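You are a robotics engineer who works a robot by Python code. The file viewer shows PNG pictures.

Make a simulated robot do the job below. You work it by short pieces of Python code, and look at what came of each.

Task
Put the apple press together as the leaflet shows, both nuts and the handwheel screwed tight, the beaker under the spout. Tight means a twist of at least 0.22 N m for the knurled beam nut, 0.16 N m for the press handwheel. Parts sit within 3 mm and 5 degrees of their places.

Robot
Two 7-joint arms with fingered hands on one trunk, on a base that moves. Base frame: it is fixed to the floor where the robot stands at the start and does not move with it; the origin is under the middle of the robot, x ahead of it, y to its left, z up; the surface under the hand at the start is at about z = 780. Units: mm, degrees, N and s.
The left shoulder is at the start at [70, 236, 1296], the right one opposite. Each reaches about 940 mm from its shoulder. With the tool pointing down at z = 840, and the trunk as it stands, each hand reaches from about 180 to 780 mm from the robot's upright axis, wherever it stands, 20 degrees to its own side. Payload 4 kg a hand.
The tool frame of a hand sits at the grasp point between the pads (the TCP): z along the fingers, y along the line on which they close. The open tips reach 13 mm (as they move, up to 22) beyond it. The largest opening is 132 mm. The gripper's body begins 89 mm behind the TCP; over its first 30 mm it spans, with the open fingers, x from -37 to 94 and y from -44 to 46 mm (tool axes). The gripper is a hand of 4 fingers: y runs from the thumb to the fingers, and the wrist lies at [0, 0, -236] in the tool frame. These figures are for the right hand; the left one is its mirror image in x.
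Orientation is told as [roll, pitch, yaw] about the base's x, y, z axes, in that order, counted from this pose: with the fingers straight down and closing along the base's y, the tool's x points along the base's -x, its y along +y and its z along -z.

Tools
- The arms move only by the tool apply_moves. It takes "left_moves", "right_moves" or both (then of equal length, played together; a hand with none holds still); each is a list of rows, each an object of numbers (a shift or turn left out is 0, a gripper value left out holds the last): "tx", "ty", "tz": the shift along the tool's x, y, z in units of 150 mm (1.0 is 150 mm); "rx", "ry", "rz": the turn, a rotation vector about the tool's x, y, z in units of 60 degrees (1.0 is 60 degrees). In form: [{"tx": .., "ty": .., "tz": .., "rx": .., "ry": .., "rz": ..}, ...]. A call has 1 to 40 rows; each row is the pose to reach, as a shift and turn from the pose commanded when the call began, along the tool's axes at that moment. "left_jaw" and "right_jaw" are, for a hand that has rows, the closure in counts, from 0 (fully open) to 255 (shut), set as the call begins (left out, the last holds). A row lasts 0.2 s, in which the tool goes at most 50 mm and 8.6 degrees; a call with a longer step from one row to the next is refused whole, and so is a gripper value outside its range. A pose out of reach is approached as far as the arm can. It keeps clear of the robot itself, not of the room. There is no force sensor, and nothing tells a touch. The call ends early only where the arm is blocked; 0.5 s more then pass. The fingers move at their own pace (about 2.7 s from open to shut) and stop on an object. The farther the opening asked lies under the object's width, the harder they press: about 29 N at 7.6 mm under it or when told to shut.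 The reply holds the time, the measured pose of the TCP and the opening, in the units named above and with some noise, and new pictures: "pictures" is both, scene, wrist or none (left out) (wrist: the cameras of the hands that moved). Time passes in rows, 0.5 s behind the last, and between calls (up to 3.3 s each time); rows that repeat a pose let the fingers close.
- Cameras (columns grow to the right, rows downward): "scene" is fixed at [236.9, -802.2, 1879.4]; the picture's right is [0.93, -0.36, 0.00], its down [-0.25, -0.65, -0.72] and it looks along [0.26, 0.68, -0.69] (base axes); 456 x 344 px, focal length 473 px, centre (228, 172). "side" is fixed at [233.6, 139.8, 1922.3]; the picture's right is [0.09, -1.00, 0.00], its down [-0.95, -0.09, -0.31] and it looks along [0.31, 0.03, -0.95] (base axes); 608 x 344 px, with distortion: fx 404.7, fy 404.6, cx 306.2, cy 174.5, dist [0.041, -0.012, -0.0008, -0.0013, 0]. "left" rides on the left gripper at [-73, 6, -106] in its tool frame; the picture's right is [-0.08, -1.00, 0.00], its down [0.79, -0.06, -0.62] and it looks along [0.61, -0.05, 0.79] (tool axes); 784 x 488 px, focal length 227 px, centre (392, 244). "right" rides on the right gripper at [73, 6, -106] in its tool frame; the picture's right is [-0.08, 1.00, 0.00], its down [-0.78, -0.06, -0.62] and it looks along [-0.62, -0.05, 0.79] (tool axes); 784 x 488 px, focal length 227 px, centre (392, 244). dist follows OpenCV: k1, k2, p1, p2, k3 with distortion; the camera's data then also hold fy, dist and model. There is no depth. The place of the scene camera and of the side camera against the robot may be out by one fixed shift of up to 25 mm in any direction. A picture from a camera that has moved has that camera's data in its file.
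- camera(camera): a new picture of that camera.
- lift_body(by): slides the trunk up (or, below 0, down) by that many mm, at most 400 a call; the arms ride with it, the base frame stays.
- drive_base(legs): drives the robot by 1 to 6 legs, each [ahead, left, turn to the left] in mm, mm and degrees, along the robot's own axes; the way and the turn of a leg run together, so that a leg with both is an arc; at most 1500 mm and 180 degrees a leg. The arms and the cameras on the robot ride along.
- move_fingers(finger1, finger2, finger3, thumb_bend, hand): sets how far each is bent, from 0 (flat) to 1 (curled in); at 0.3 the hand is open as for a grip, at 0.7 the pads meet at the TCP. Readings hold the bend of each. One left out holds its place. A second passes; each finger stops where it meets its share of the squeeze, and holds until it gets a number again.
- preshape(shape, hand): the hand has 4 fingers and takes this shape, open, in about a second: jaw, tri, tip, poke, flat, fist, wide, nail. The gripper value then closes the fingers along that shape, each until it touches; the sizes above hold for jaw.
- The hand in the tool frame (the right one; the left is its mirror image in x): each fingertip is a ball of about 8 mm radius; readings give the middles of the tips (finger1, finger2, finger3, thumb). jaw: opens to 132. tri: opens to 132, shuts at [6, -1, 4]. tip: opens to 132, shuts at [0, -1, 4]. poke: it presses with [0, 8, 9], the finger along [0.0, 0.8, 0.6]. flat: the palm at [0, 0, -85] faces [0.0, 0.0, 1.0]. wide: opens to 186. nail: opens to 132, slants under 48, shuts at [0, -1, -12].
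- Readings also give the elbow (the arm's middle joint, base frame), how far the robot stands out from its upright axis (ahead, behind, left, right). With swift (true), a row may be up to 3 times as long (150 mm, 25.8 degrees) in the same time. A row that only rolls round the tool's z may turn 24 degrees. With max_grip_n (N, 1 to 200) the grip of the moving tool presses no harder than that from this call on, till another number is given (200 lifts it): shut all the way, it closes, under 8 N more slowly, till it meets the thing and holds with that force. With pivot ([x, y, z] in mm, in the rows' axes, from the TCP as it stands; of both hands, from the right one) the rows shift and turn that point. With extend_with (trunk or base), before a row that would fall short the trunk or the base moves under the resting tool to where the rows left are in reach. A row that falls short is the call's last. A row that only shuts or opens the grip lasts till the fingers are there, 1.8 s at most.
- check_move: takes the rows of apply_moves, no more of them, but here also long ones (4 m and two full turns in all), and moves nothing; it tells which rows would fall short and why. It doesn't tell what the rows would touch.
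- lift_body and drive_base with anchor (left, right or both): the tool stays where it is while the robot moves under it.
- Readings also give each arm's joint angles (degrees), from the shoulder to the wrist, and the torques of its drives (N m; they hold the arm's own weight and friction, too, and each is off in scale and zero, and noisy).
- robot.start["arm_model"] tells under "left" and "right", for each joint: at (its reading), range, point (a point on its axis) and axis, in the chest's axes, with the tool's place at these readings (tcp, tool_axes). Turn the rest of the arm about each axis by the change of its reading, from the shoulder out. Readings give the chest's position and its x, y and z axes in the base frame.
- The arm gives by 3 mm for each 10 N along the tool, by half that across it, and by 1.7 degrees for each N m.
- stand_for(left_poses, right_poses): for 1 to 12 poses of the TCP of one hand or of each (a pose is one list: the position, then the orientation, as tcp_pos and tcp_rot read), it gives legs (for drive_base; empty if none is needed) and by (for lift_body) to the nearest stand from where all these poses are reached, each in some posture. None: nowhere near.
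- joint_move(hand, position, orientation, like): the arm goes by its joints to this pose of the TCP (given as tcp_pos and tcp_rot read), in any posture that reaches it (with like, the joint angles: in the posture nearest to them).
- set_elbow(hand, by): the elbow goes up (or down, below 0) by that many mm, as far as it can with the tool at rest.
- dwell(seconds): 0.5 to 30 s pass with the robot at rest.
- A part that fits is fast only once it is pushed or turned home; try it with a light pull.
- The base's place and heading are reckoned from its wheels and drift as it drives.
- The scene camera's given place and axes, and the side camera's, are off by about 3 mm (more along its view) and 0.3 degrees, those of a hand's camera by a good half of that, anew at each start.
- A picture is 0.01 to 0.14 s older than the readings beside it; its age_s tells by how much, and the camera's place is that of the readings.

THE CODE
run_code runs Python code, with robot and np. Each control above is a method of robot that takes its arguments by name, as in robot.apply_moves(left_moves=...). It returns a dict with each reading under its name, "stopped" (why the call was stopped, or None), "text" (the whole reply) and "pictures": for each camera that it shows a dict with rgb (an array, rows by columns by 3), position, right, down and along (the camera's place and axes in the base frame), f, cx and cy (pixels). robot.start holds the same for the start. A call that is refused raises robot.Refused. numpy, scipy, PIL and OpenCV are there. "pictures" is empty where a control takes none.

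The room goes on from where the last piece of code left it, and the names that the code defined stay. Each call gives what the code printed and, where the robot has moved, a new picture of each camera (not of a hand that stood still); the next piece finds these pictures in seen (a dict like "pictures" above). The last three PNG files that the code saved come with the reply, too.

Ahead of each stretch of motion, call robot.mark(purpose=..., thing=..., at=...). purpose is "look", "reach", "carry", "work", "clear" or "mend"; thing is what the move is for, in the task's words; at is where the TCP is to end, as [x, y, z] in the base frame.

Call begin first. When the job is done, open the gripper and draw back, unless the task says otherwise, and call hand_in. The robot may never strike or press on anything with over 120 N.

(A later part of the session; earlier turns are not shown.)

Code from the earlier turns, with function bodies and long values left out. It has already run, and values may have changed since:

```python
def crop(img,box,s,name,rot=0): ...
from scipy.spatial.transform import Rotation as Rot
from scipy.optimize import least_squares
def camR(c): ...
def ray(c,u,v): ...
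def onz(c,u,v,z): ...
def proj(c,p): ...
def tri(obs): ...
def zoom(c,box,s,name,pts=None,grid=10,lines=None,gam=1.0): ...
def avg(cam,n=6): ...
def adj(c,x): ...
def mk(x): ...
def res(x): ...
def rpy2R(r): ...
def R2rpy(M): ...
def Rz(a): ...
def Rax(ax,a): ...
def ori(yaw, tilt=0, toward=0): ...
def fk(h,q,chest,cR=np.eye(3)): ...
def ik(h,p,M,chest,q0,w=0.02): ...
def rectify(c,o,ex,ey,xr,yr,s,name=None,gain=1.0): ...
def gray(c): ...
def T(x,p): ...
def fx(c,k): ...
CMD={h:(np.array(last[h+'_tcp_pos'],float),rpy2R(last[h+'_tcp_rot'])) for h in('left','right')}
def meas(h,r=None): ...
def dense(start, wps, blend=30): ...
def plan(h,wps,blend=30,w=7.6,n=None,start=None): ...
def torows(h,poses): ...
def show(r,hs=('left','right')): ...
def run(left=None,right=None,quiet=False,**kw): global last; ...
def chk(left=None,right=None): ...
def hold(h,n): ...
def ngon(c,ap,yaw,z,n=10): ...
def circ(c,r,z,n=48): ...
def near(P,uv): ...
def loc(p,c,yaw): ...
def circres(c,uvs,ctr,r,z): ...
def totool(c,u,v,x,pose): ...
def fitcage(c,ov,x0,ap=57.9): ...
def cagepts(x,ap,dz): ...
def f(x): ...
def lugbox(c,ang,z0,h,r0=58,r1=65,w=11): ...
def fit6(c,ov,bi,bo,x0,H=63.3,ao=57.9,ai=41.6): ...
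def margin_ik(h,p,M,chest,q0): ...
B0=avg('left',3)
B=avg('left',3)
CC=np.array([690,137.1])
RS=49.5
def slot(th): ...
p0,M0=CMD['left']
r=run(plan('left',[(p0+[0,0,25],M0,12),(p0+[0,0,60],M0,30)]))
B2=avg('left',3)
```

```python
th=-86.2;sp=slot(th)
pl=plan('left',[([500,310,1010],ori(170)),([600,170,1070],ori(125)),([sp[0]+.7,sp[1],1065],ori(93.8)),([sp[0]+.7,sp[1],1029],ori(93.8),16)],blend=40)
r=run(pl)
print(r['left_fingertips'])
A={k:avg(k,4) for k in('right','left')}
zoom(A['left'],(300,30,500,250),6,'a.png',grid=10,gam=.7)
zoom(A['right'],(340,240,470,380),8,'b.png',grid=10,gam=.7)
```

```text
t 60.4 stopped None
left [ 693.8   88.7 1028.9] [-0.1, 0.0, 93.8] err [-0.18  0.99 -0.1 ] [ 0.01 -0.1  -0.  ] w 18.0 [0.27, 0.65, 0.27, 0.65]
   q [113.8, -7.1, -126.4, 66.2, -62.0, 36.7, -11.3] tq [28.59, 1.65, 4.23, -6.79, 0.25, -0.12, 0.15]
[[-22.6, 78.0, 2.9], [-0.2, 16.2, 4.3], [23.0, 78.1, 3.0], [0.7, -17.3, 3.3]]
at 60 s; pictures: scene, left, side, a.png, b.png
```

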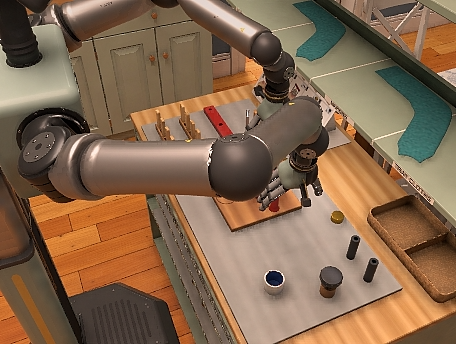

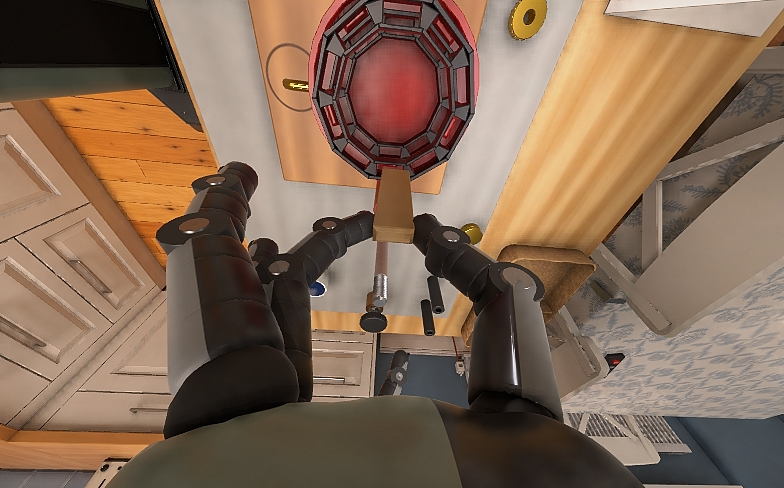

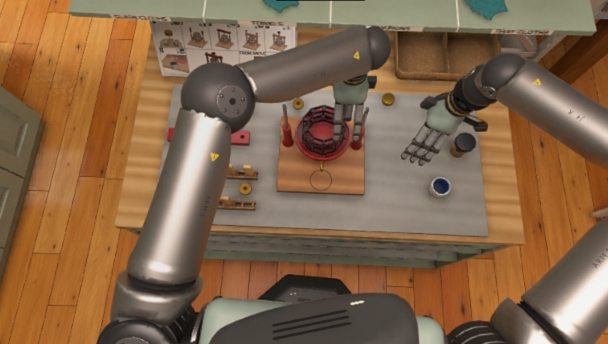

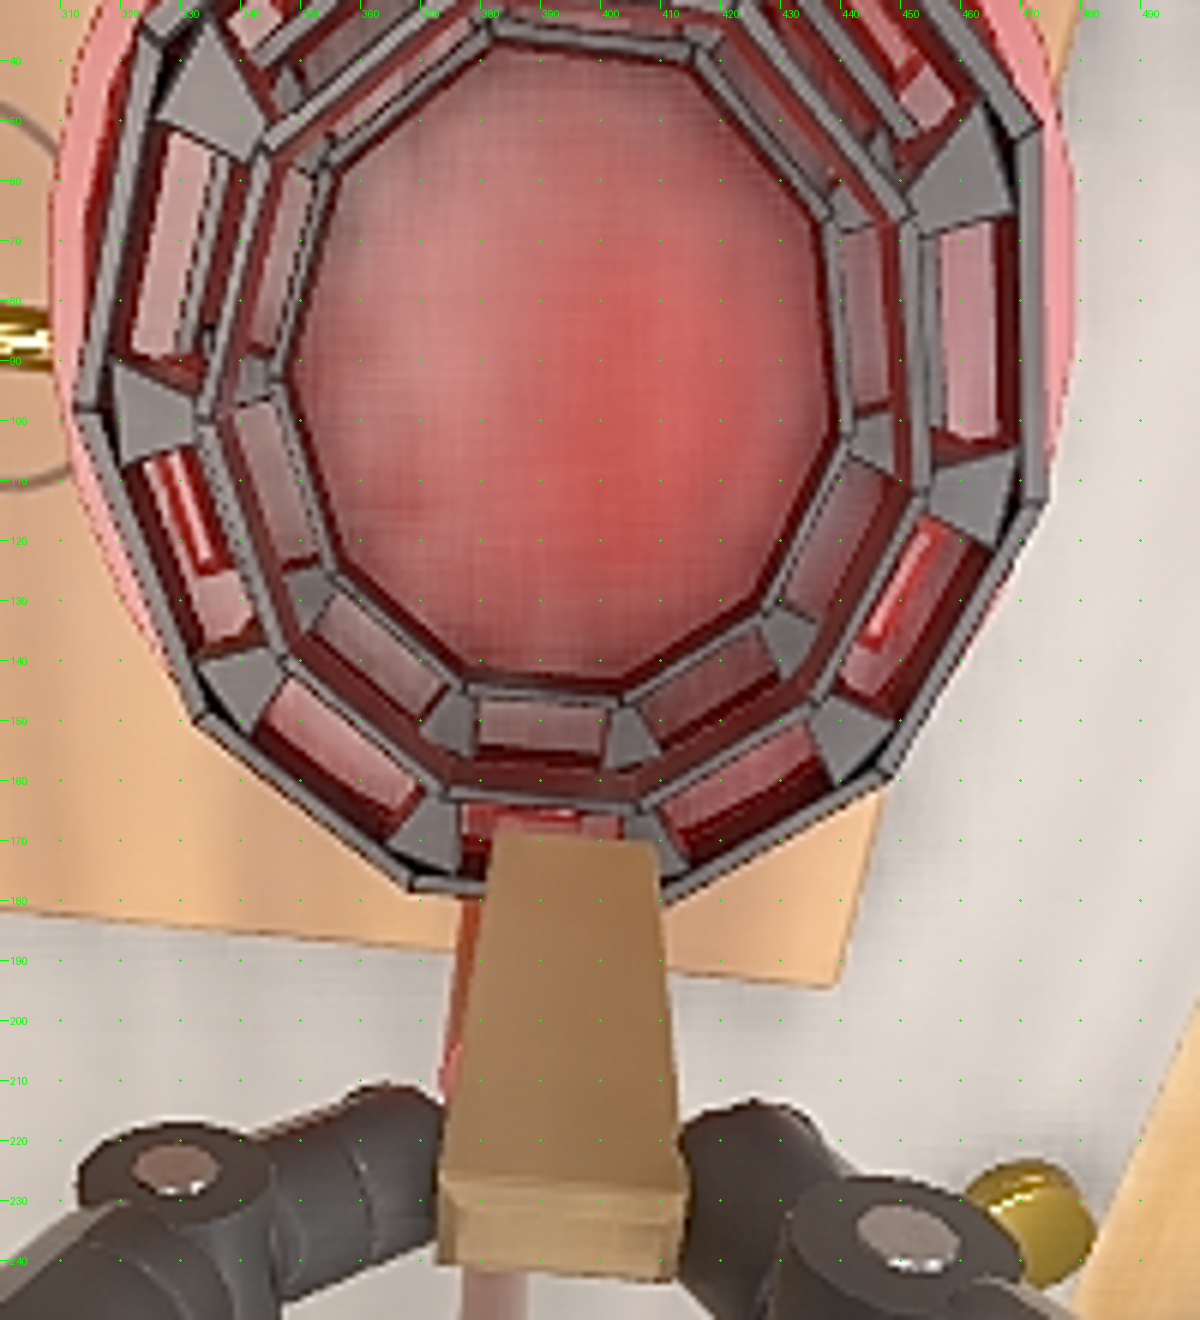

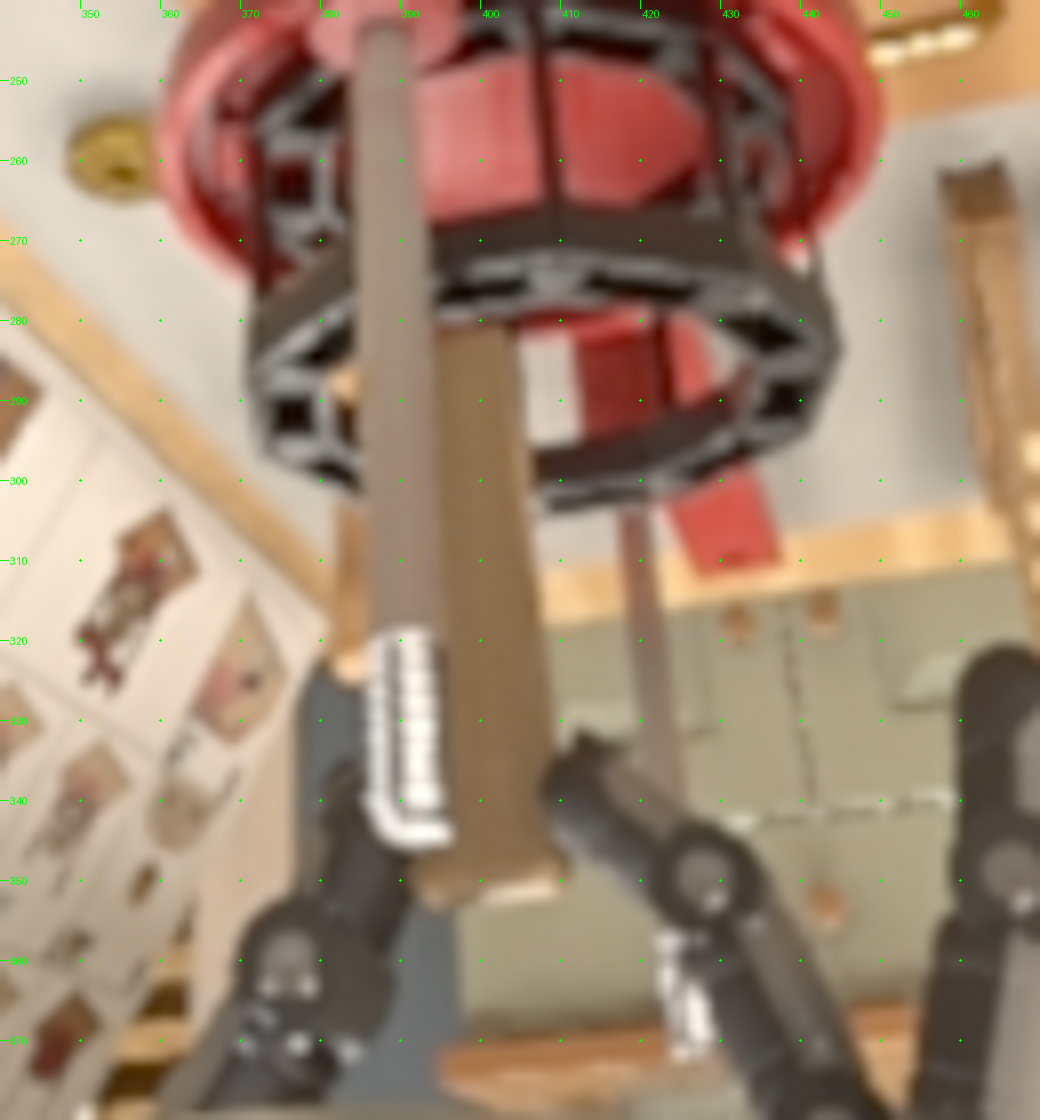

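```python
from scipy.ndimage import map_coordinates, gaussian_filter
from scipy.optimize import minimize
def samp(I,uv): return map_coordinates(I,[uv[:,1]-.5,uv[:,0]-.5],order=1,mode='nearest')
def ringpts(ap,half):
    t=np.linspace(-half,half,9);return np.concatenate([np.c_[np.full(9,ap),t,np.zeros(9)]@Rz(36*k).T for k in range(10)])
AO,AI=56.35,42.7
def fitring(c,x0,fixz=False,verbose=True):
    rgb=np.array(c['rgb'],float);I0=rgb[...,2]*1.0-0.6*np.abs(rgb[...,0]-rgb[...,2])
    sets=[(ringpts(AO,15),ringpts(AO+2.3,15),ringpts(AO-2.3,11)),(ringpts(AI,11),ringpts(AI-1.9,11),ringpts(AI+1.9,10))]
    def sc(x,I,full=False):
        M=Rz(x[2]);o=np.array([x[0],x[1],x0[3] if fixz else x[3]]);out=[]
        for a,b,d in sets:
            ua=proj(c,a@M.T+o);ok=(ua[:,0]>2)&(ua[:,0]<781)&(ua[:,1]>2)&(ua[:,1]<485)
            va=samp(I,ua);v=np.minimum(va-samp(I,proj(c,b@M.T+o)),60)+np.minimum(va-samp(I,proj(c,d@M.T+o)),60)
            out.append(np.maximum(v,-25)*ok)
        out=np.concatenate(out);return out if full else -out.mean()
    I=gaussian_filter(I0,.9);best=[]
    for dx in np.arange(-4,4.1,1):
        for dy in np.arange(-4,4.1,1):
            for dz in ((0,) if fixz else(-3,0,3)):
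                x=np.array(x0,float)+[dx,dy,0,dz];best.append((sc(x,I),x))
    best.sort(key=lambda b:b[0]);I=gaussian_filter(I0,.5);rs=[]
    for _,x in best[:3]:
        s_=minimize(sc,x,args=(I,),method='Nelder-Mead',options=dict(initial_simplex=np.vstack([x,x+np.eye(4)*.6]),xatol=.02,fatol=.005));rs.append((s_.fun,s_.x))
    f_,x=min(rs,key=lambda b:b[0])
    if fixz: x[3]=x0[3]
    if verbose: print('ring',x,'score %.1f'%-f_)
    return x
def slotrect(x,th,z=None):
    th=x[2]+36*np.round((th-x[2])/36)
    Q=np.array([[43.8,-11.85,0],[54.8,-11.85,0],[54.8,11.85,0],[43.8,11.85,0],[43.8,-11.85,0]])
    return Q@Rz(th).T+[x[0],x[1],x[3] if z is None else z],th
def ringlines(x): return [ngon(x[:2],a,x[2],x[3]) for a in(57.9,41.6)]+[slotrect(x,x[2]+36*k)[0] for k in range(10)]
def fitstave(c,picks,top0,M0,ztol=0.8):
    # picks: list of (local point, uv); local frame: origin top centre, X thickness, Y width, Z up
    def pose(x): return x[:3],Rot.from_rotvec(np.radians(x[3:])).as_matrix()@M0
    def f(x):
        o,M=pose(x);return np.r_[np.concatenate([(proj(c,M@np.array(p,float)+o)[0]-uv)/.4 for p,uv in picks]),(x[2]-top0[2])/ztol,(x[:2]-top0[:2])/4,x[3:]/4]
    s_=least_squares(f,np.r_[top0,0,0,0]);o,M=pose(s_.x)
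    print('stave top',o,'bottom',o+M@[0,0,-90],'rot',s_.x[3:],'res',s_.fun[:2*len(picks)]*.4)
    return o,M
def stavelines(o,M):
    return [np.array([[5,11,z],[5,-11,z],[-5,-11,z],[-5,11,z],[5,11,z]])@M.T+o for z in(-2,-88)]
La=A['left'];xr=fitring(La,[690,137,21.8,936])
pL,ML=meas('left');Ms=Rz(93.8)
# local X toward the camera, Y = image right or left
sy=np.sign((Ms@[0,1,0])@La['right']);sxx=np.sign((Ms@[1,0,0])@(La['position']-pL));print(sxx,sy)
o_,M_=fitstave(La,[((5*sxx,-11*sy,-88),(382.5,168.7)),((5*sxx,11*sy,-88),(409.3,170.4)),((5*sxx,-11*sy,-2),(373,225.6)),((5*sxx,11*sy,-2),(414.8,228.2))],pL+[0,0,6],Ms)
Q,tt=slotrect(xr,th);print('slot',Q[:4].mean(0),tt)
zoom(La,(300,30,500,250),6,'a.png',grid=10,gam=.7,lines=ringlines(xr)+stavelines(o_,M_))
Ra=A['right'];xr2=fitring(Ra,[690,137,21.8,936],fixz=True);dd=np.r_[xr2[:2]-xr[:2],xr2[3]-xr[3]]
zoom(Ra,(340,240,470,380),8,'b.png',grid=10,gam=.7,lines=ringlines(xr2)[:2]+stavelines(o_+dd,M_))
```

```text
ring [689.96 137.08  21.76 936.97] score 83.0
1.0 -1.0
stave top [ 695.88   88.35 1035.59] bottom [698.28  88.53 945.63] rot [ 0.1  -1.53  1.28] res [ 0.22 -0.03 -0.22  0.    0.34  0.   -0.35 -0.05]
slot [693.2   87.89 936.97] -86.2377012120177
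ring [690.59 136.06  21.76 936.  ] score 14.1
at 60 s; pictures: a.png, b.png
```

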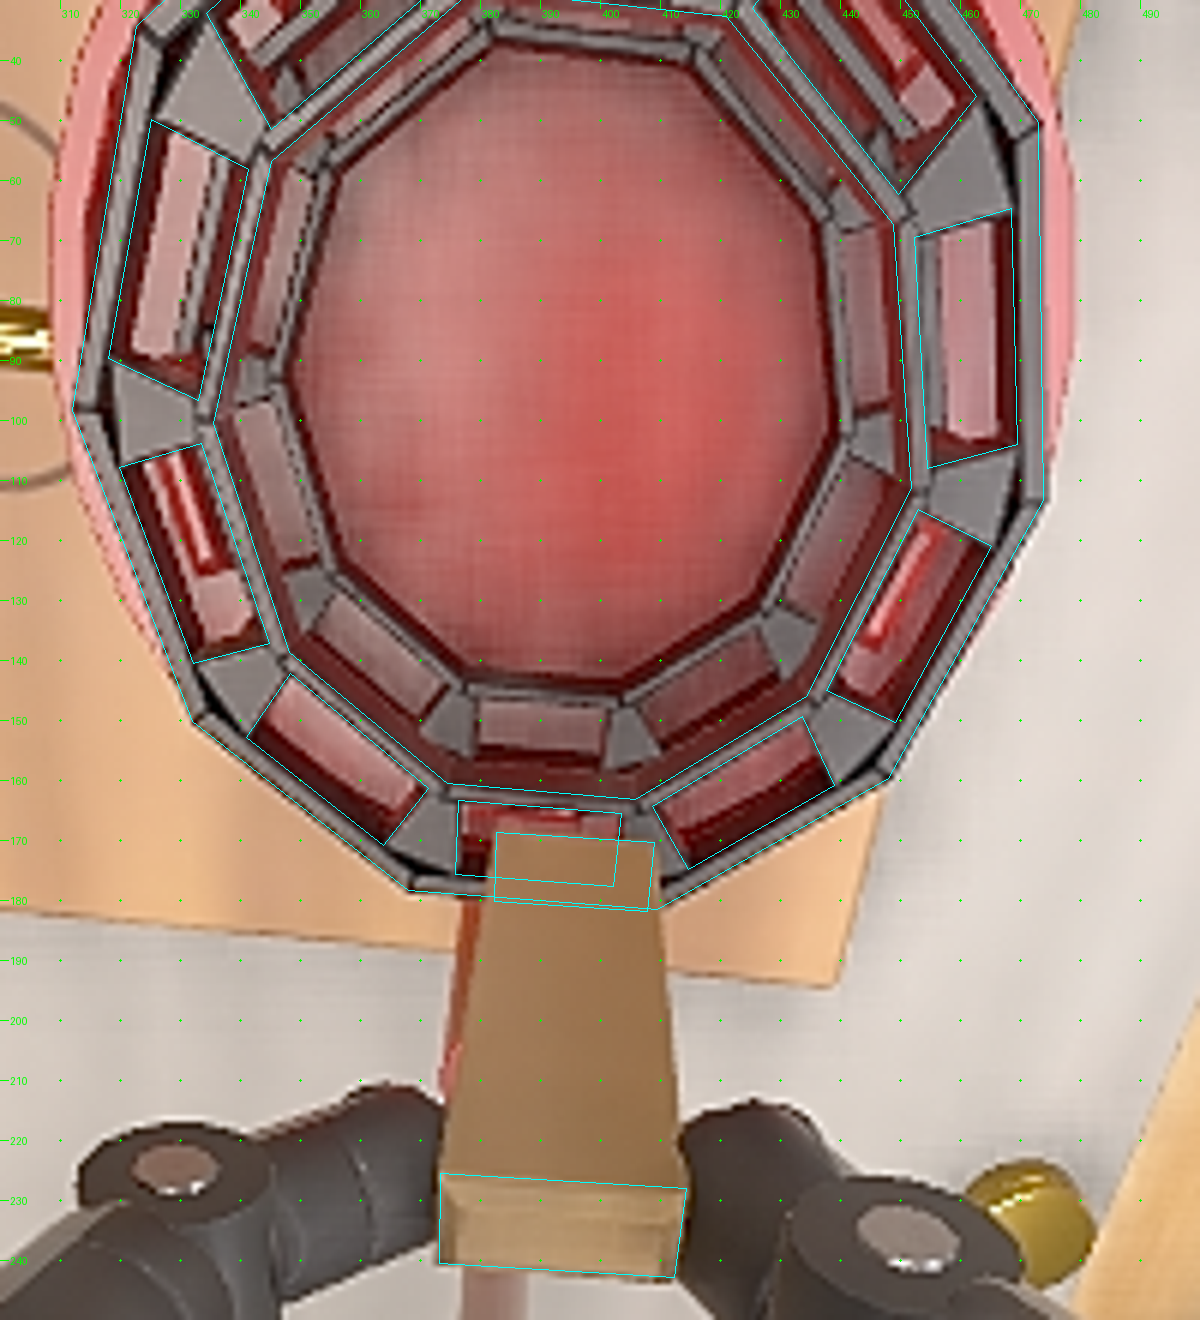

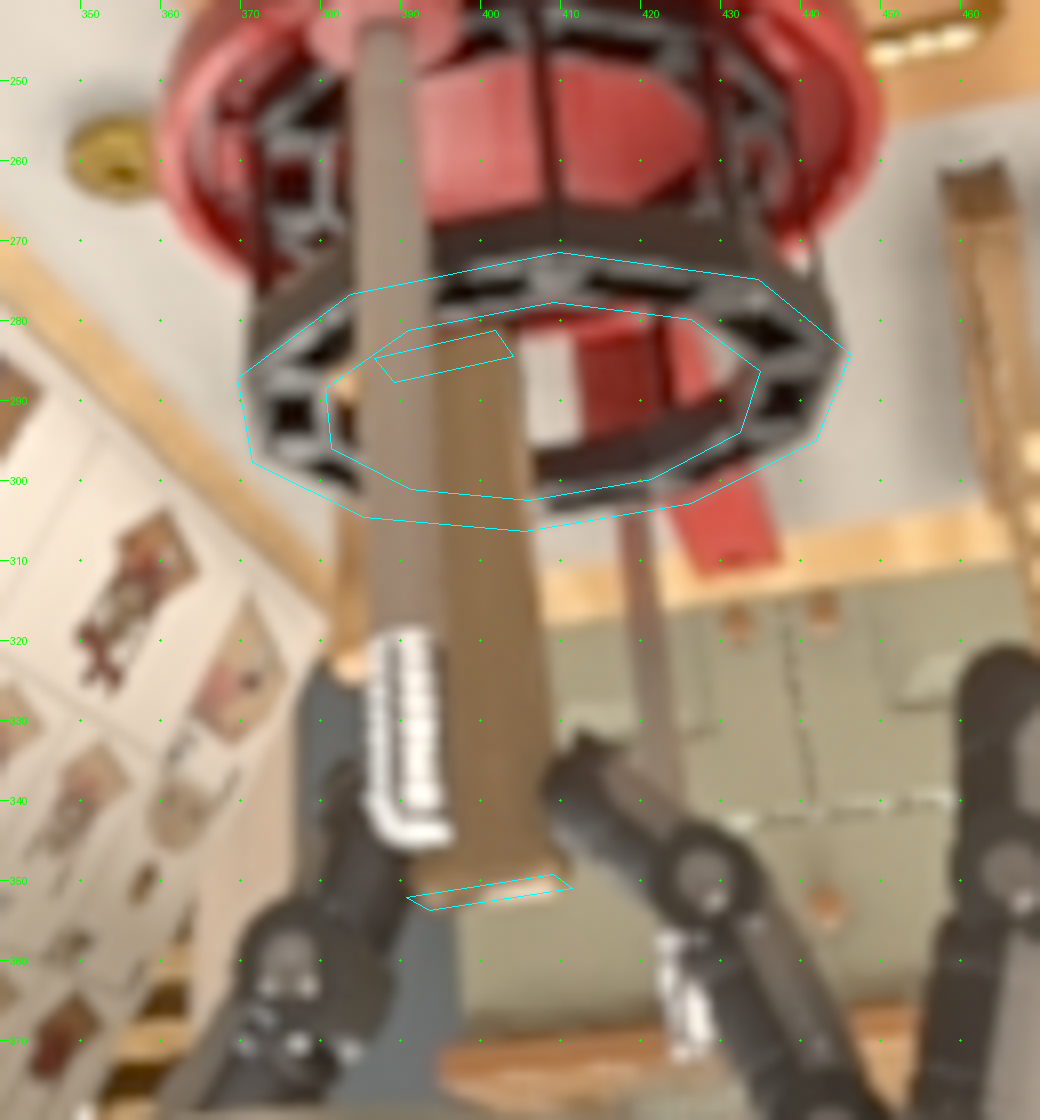

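```python
def aligned(h,o,M,Mt,foot_t,L=90):
    # command pose that puts the held part (top o, axes M) upright with its foot at foot_t
    p0,M0=CMD[h];pm,_=meas(h);D=Mt@M.T;foot=o+M@[0,0,-L]
    return p0+(foot_t-(pm+D@(foot-pm))),D@M0
tg=Q[:4].mean(0)
p1,M1=aligned('left',o_,M_,Rz(tt+180),tg+[0,0,4])
print(p1,R2rpy(M1))
r=run(plan('left',[(p1,M1,6),(p1+[0,0,-22],M1,8)],blend=1.5))
A={k:avg(k,3) for k in('right','left')}
La=A['left'];xr=fitring(La,xr)
zoom(La,(300,30,500,250),6,'a.png',grid=10,gam=.7,lines=ringlines(xr))
zoom(A['right'],(340,240,470,380),8,'b.png',grid=10,gam=.7)
```

```text
[ 691.13   87.28 1024.43] [ 1.53  0.01 92.49]
t 61.8 stopped None
left [ 691.1   87.3 1002.4] [1.3, -0.1, 92.6] err [-0.03  0.02 -0.03] [ 0.12 -0.23  0.11] w 18.0 [0.27, 0.65, 0.27, 0.65]
   q [111.0, -8.0, -127.7, 64.8, -61.0, 36.6, -12.6] tq [27.79, 1.72, 4.0, -5.78, 0.15, -0.15, 0.12]
ring [689.89 135.83  20.49 936.86] score 79.3
at 62 s; pictures: scene, left, side, a.png, b.png
```

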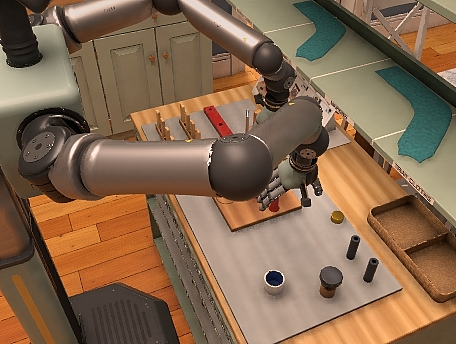

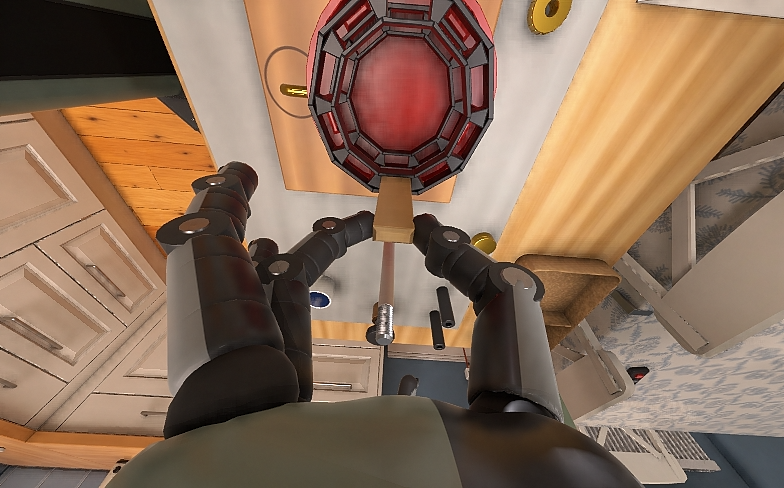

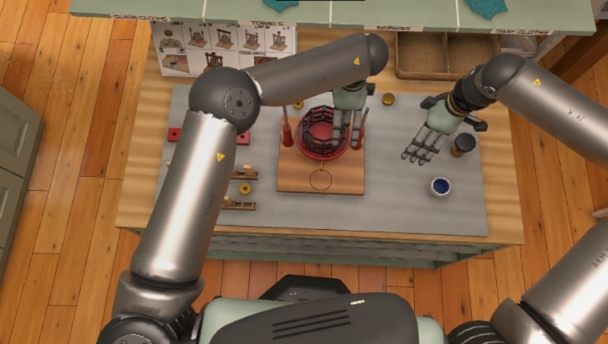

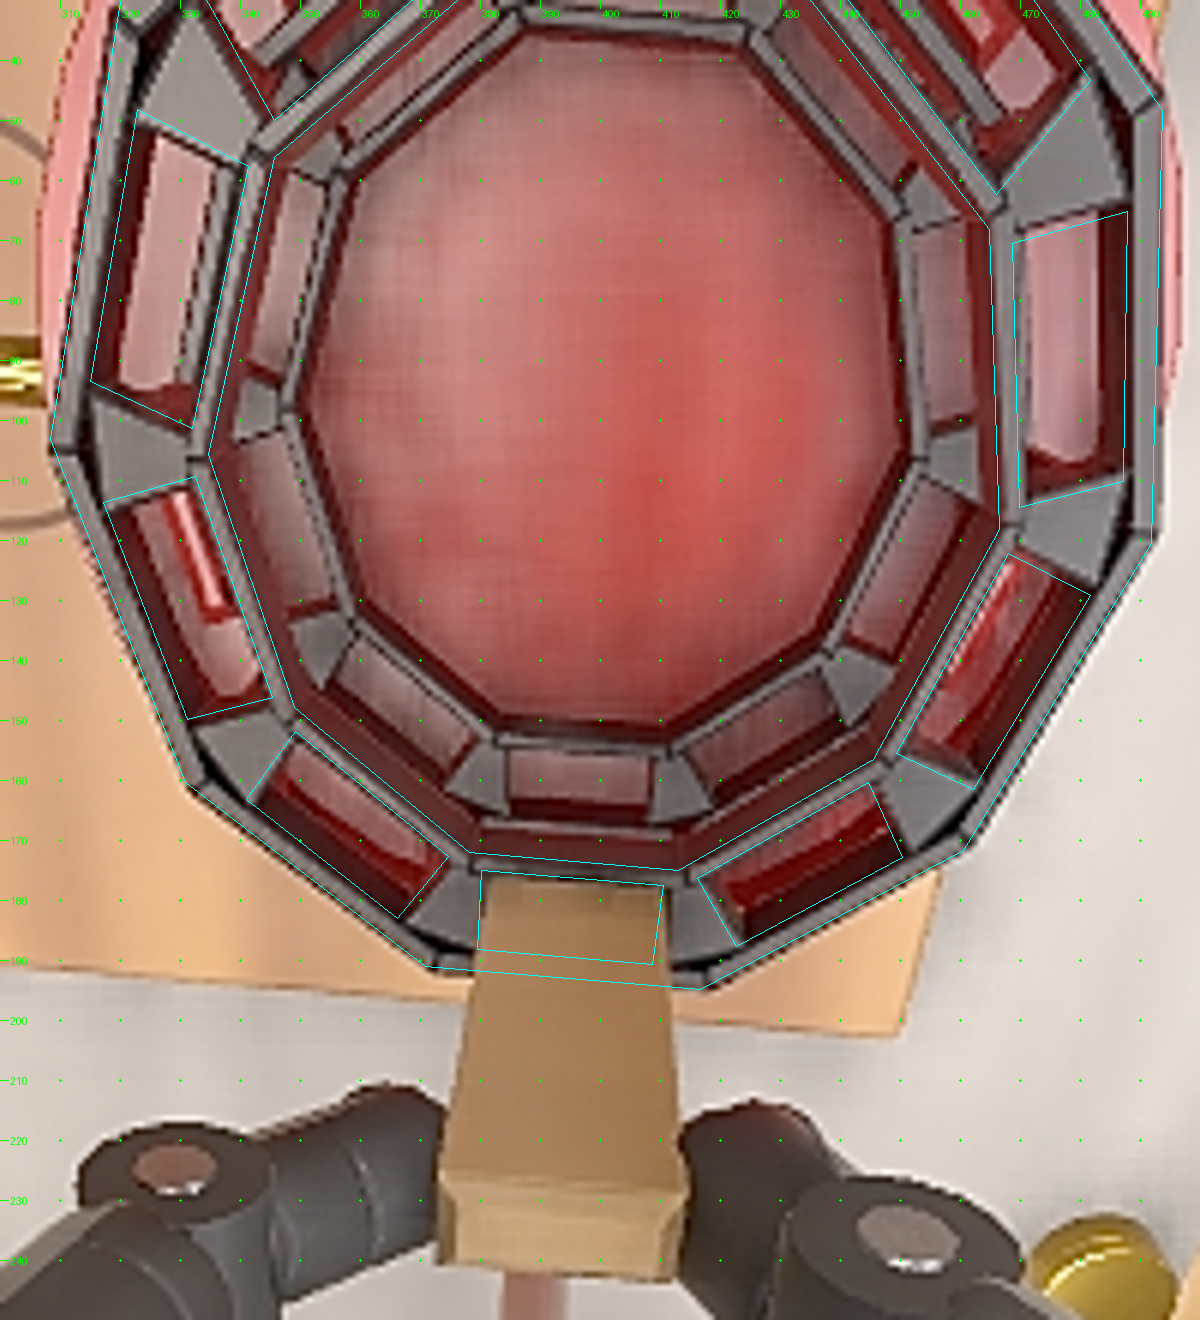

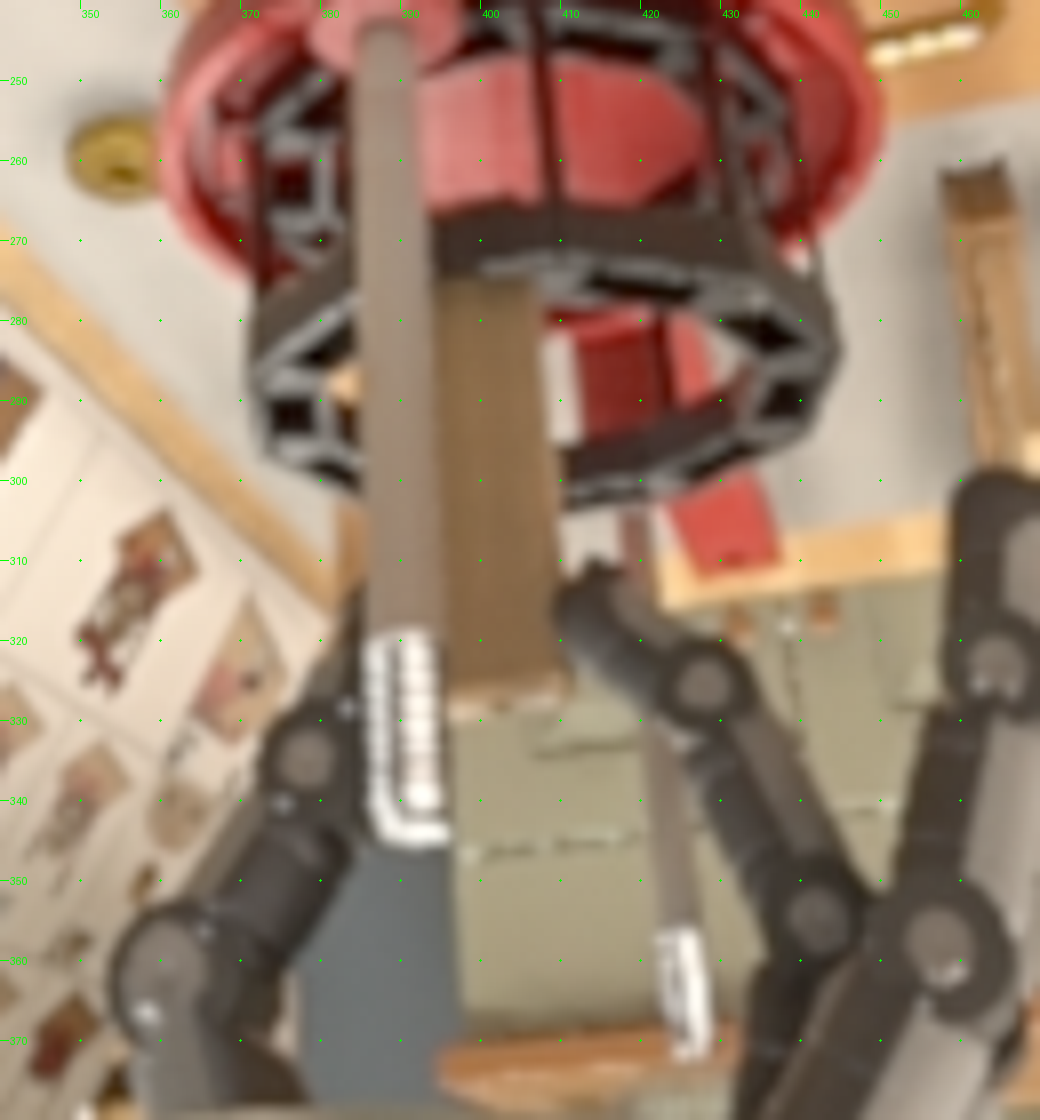

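```python
print(fitring(A['right'],xr2,fixz=True))
p0,M0=CMD['left']
r=run(plan('left',[(p0+[0,0,-25],M0,12),(p0+[0,0,-45.5],M0,8)]))
A={k:avg(k,3) for k in('right','left')}
La=A['left'];xr=fitring(La,xr)
zoom(La,(280,30,520,270),5,'a.png',grid=10,gam=.7,lines=ringlines(xr))
zoom(A['right'],(340,220,470,360),8,'b.png',grid=10,gam=.7)
```

```text
ring [690.47 136.27  21.29 936.  ] score 12.5
[690.47 136.27  21.29 936.  ]
t 63.3 stopped None
left [690.6  87.4 957.9] [1.3, -0.2, 92.6] err [-0.53  0.12  0.97] [ 0.22 -0.22  0.11] w 18.0 [0.27, 0.65, 0.27, 0.65]
   q [105.3, -8.2, -127.3, 62.4, -60.8, 32.2, -13.8] tq [30.67, 0.92, 4.77, -5.28, 0.24, -0.14, 0.12]
ring [690.46 136.45  21.29 937.2 ] score 67.4
at 63 s; pictures: scene, left, side, a.png, b.png
```

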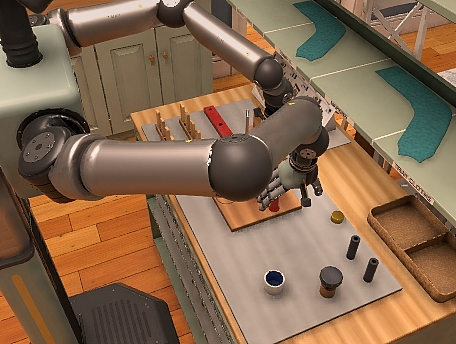

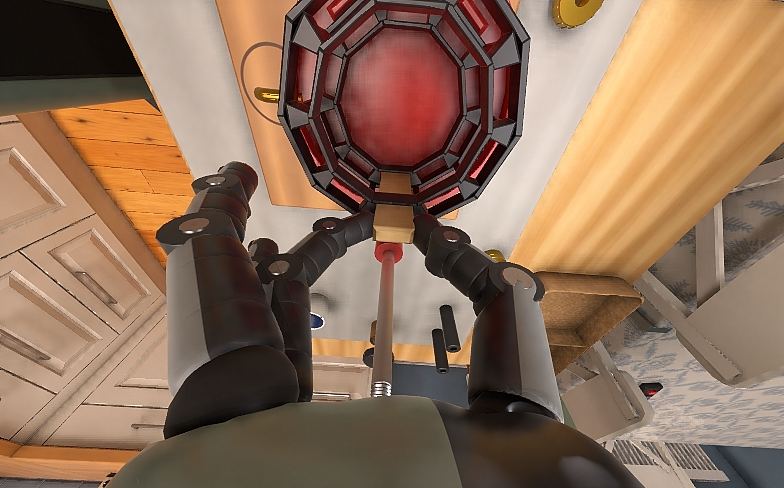

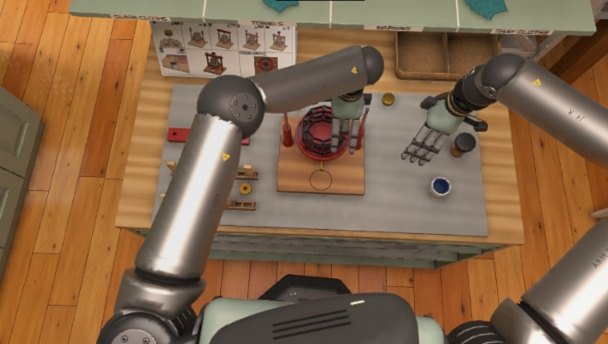

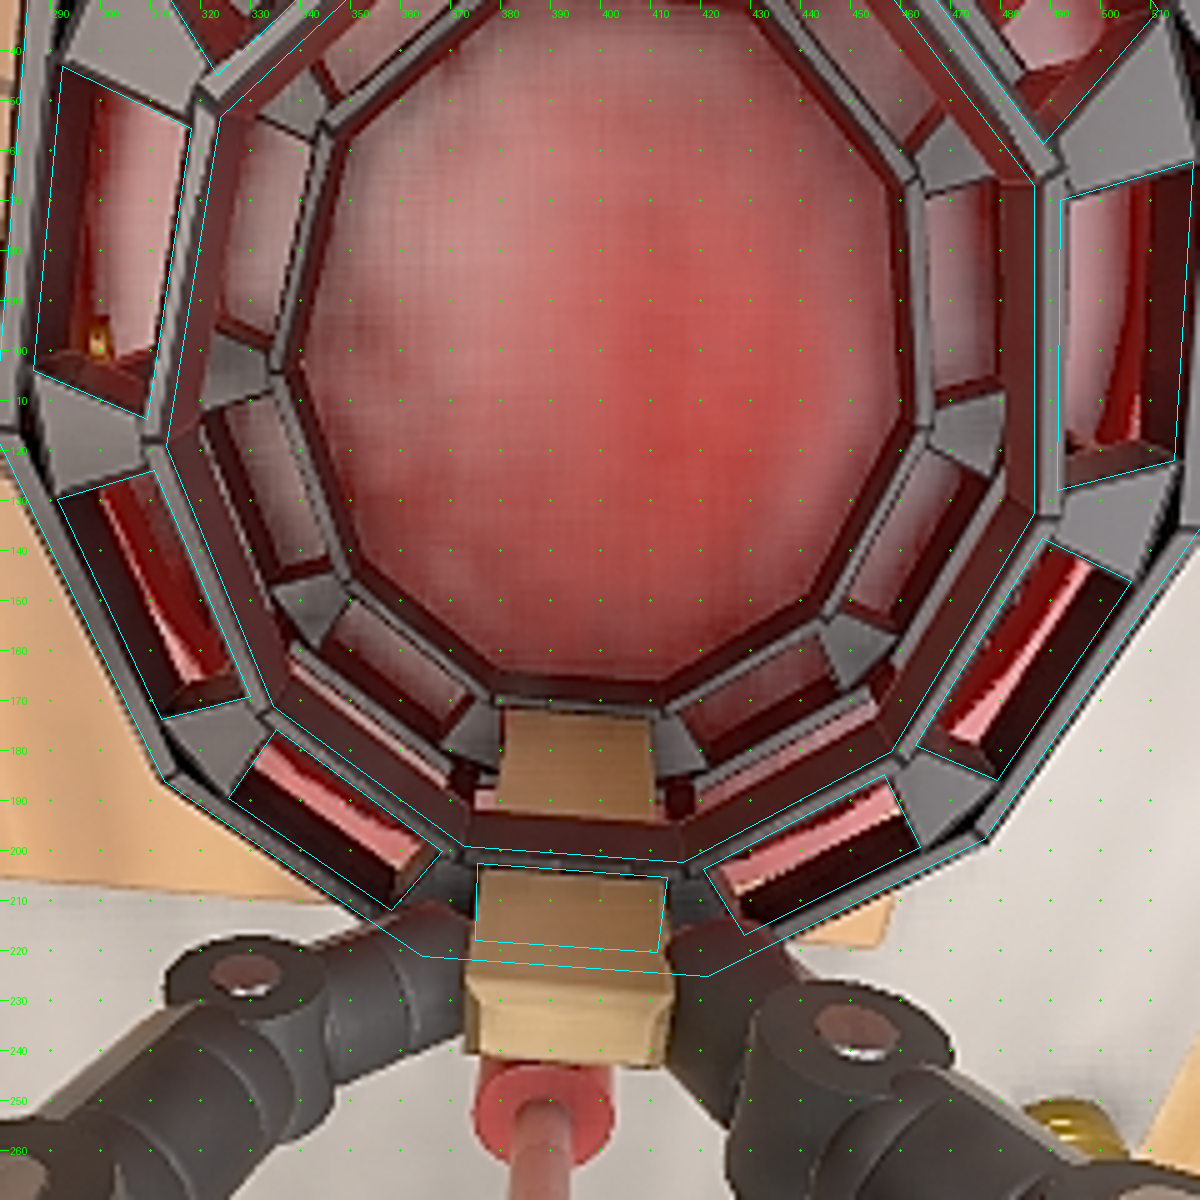

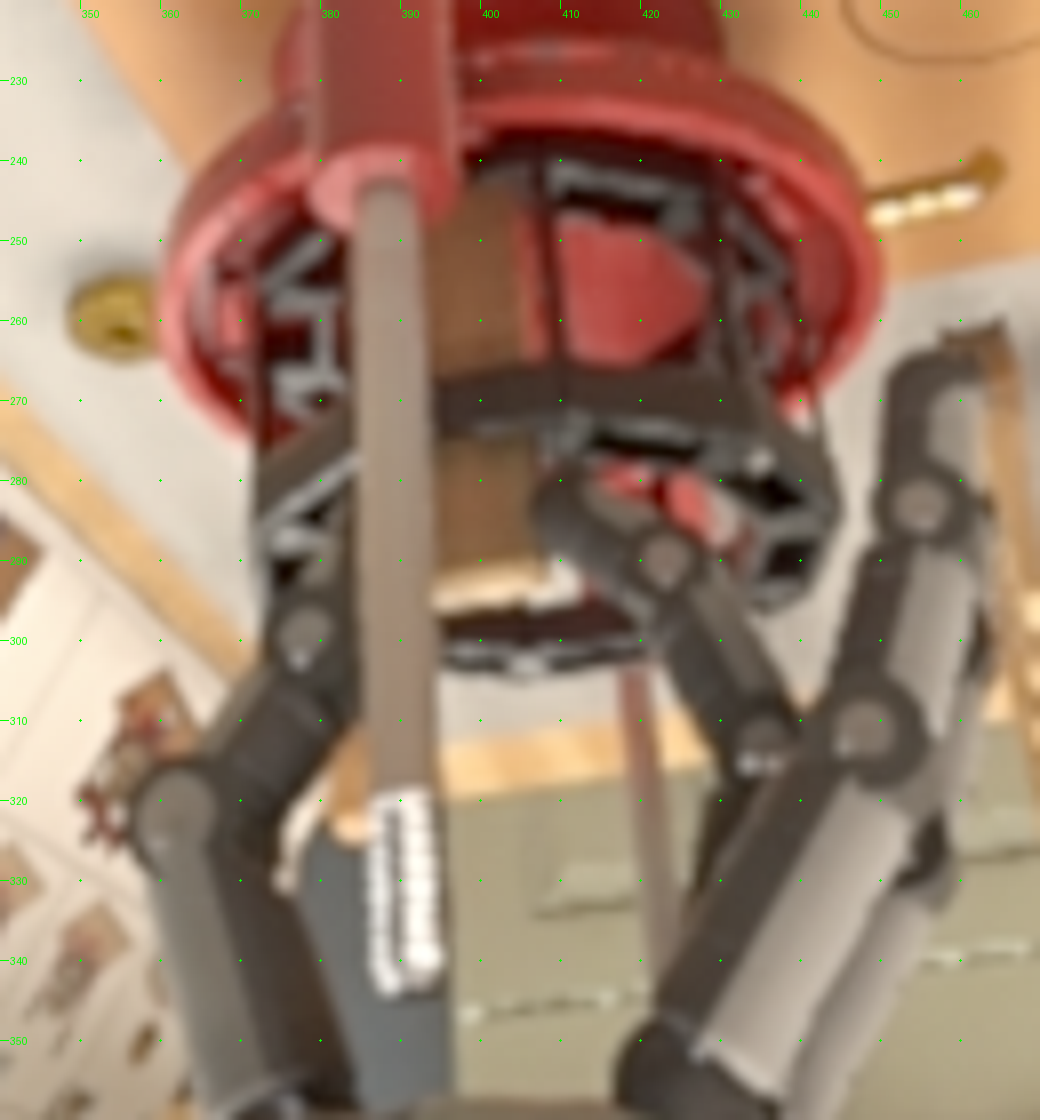

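```python
def jw(w): return int(round(255*(132-w)/132))
def leave_and_reach(tgt,M,w_open,up=1062,via=None,name='the next stave',hover=50):
    robot.mark(purpose="clear",thing="the stave in the cage",at=(CMD['left'][0]*[1,1,0]+[0,0,up]).round().tolist())
    p0,M0=CMD['left']
    run(hold('left',2)+plan('left',[(p0+[0,0,22],M0,14)]),left_jaw=jw(w_open),quiet=True)
STV={9:(485.5,329),8:(483.1,381.6),7:(480.8,433.6),6:(478.4,485.6),5:(476,537.6),4:(575,333.4),3:(572.7,385.4),2:(570.3,437.4),1:(568,489.4),0:(565.6,541.4)}
robot.mark(purpose="clear",thing="the first stave",at=[691,87,990])
p0,M0=CMD['left']
r=run(hold('left',2)+plan('left',[(p0+[0,0,30],M0,12)]),left_jaw=jw(33))
A1=avg('left',2)
robot.mark(purpose="reach",thing="the second stave",at=[483,382,877])
t=np.r_[STV[8],877]
r=run(plan('left',[(p0+[-3,5,100],M0),([600,190,1062],ori(93)),(t+[8,-8,110],ori(92.7)),(t+[0,0,45],ori(92.7)),(t,ori(92.7),16)],blend=35),left_jaw=jw(25))
B0=avg('left',3)
zoom(B0,(330,140,460,280),8,'a.png',grid=10,gam=.7)
zoom(A1,(280,30,520,270),5,'b.png',grid=10,gam=.7)
print(r['left_fingertips'])
```

```text
t 65.7 stopped None
left [690.6  87.6 987.1] [1.2, -0.1, 92.6] err [-0.53  0.32  0.17] [ 0.13 -0.33  0.11] w 33.8 [0.02, 0.6, 0.02, 0.6]
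   q [108.4, -7.6, -126.0, 63.6, -62.7, 33.9, -14.2] tq [28.17, 1.28, 4.28, -6.27, 0.07, 0.04, 0.05]
t 70.3 stopped None
left [482.8 380.2 875.1] [0.3, 0.0, 92.9] err [-0.3 -1.4 -1.9] [-0.01  0.3   0.2 ] w 24.9 [0.01, 0.63, 0.01, 0.62]
   q [100.2, 52.2, -125.3, 124.7, -63.7, -9.6, -18.9] tq [18.61, -2.94, 6.2, -0.28, 0.05, -0.01, 0.14]
[[-23.0, 103.1, -13.4], [-0.1, 19.5, 4.9], [23.1, 103.7, -12.3], [-0.2, -22.0, 2.6]]
at 70 s; pictures: scene, left, side, a.png, b.png
```

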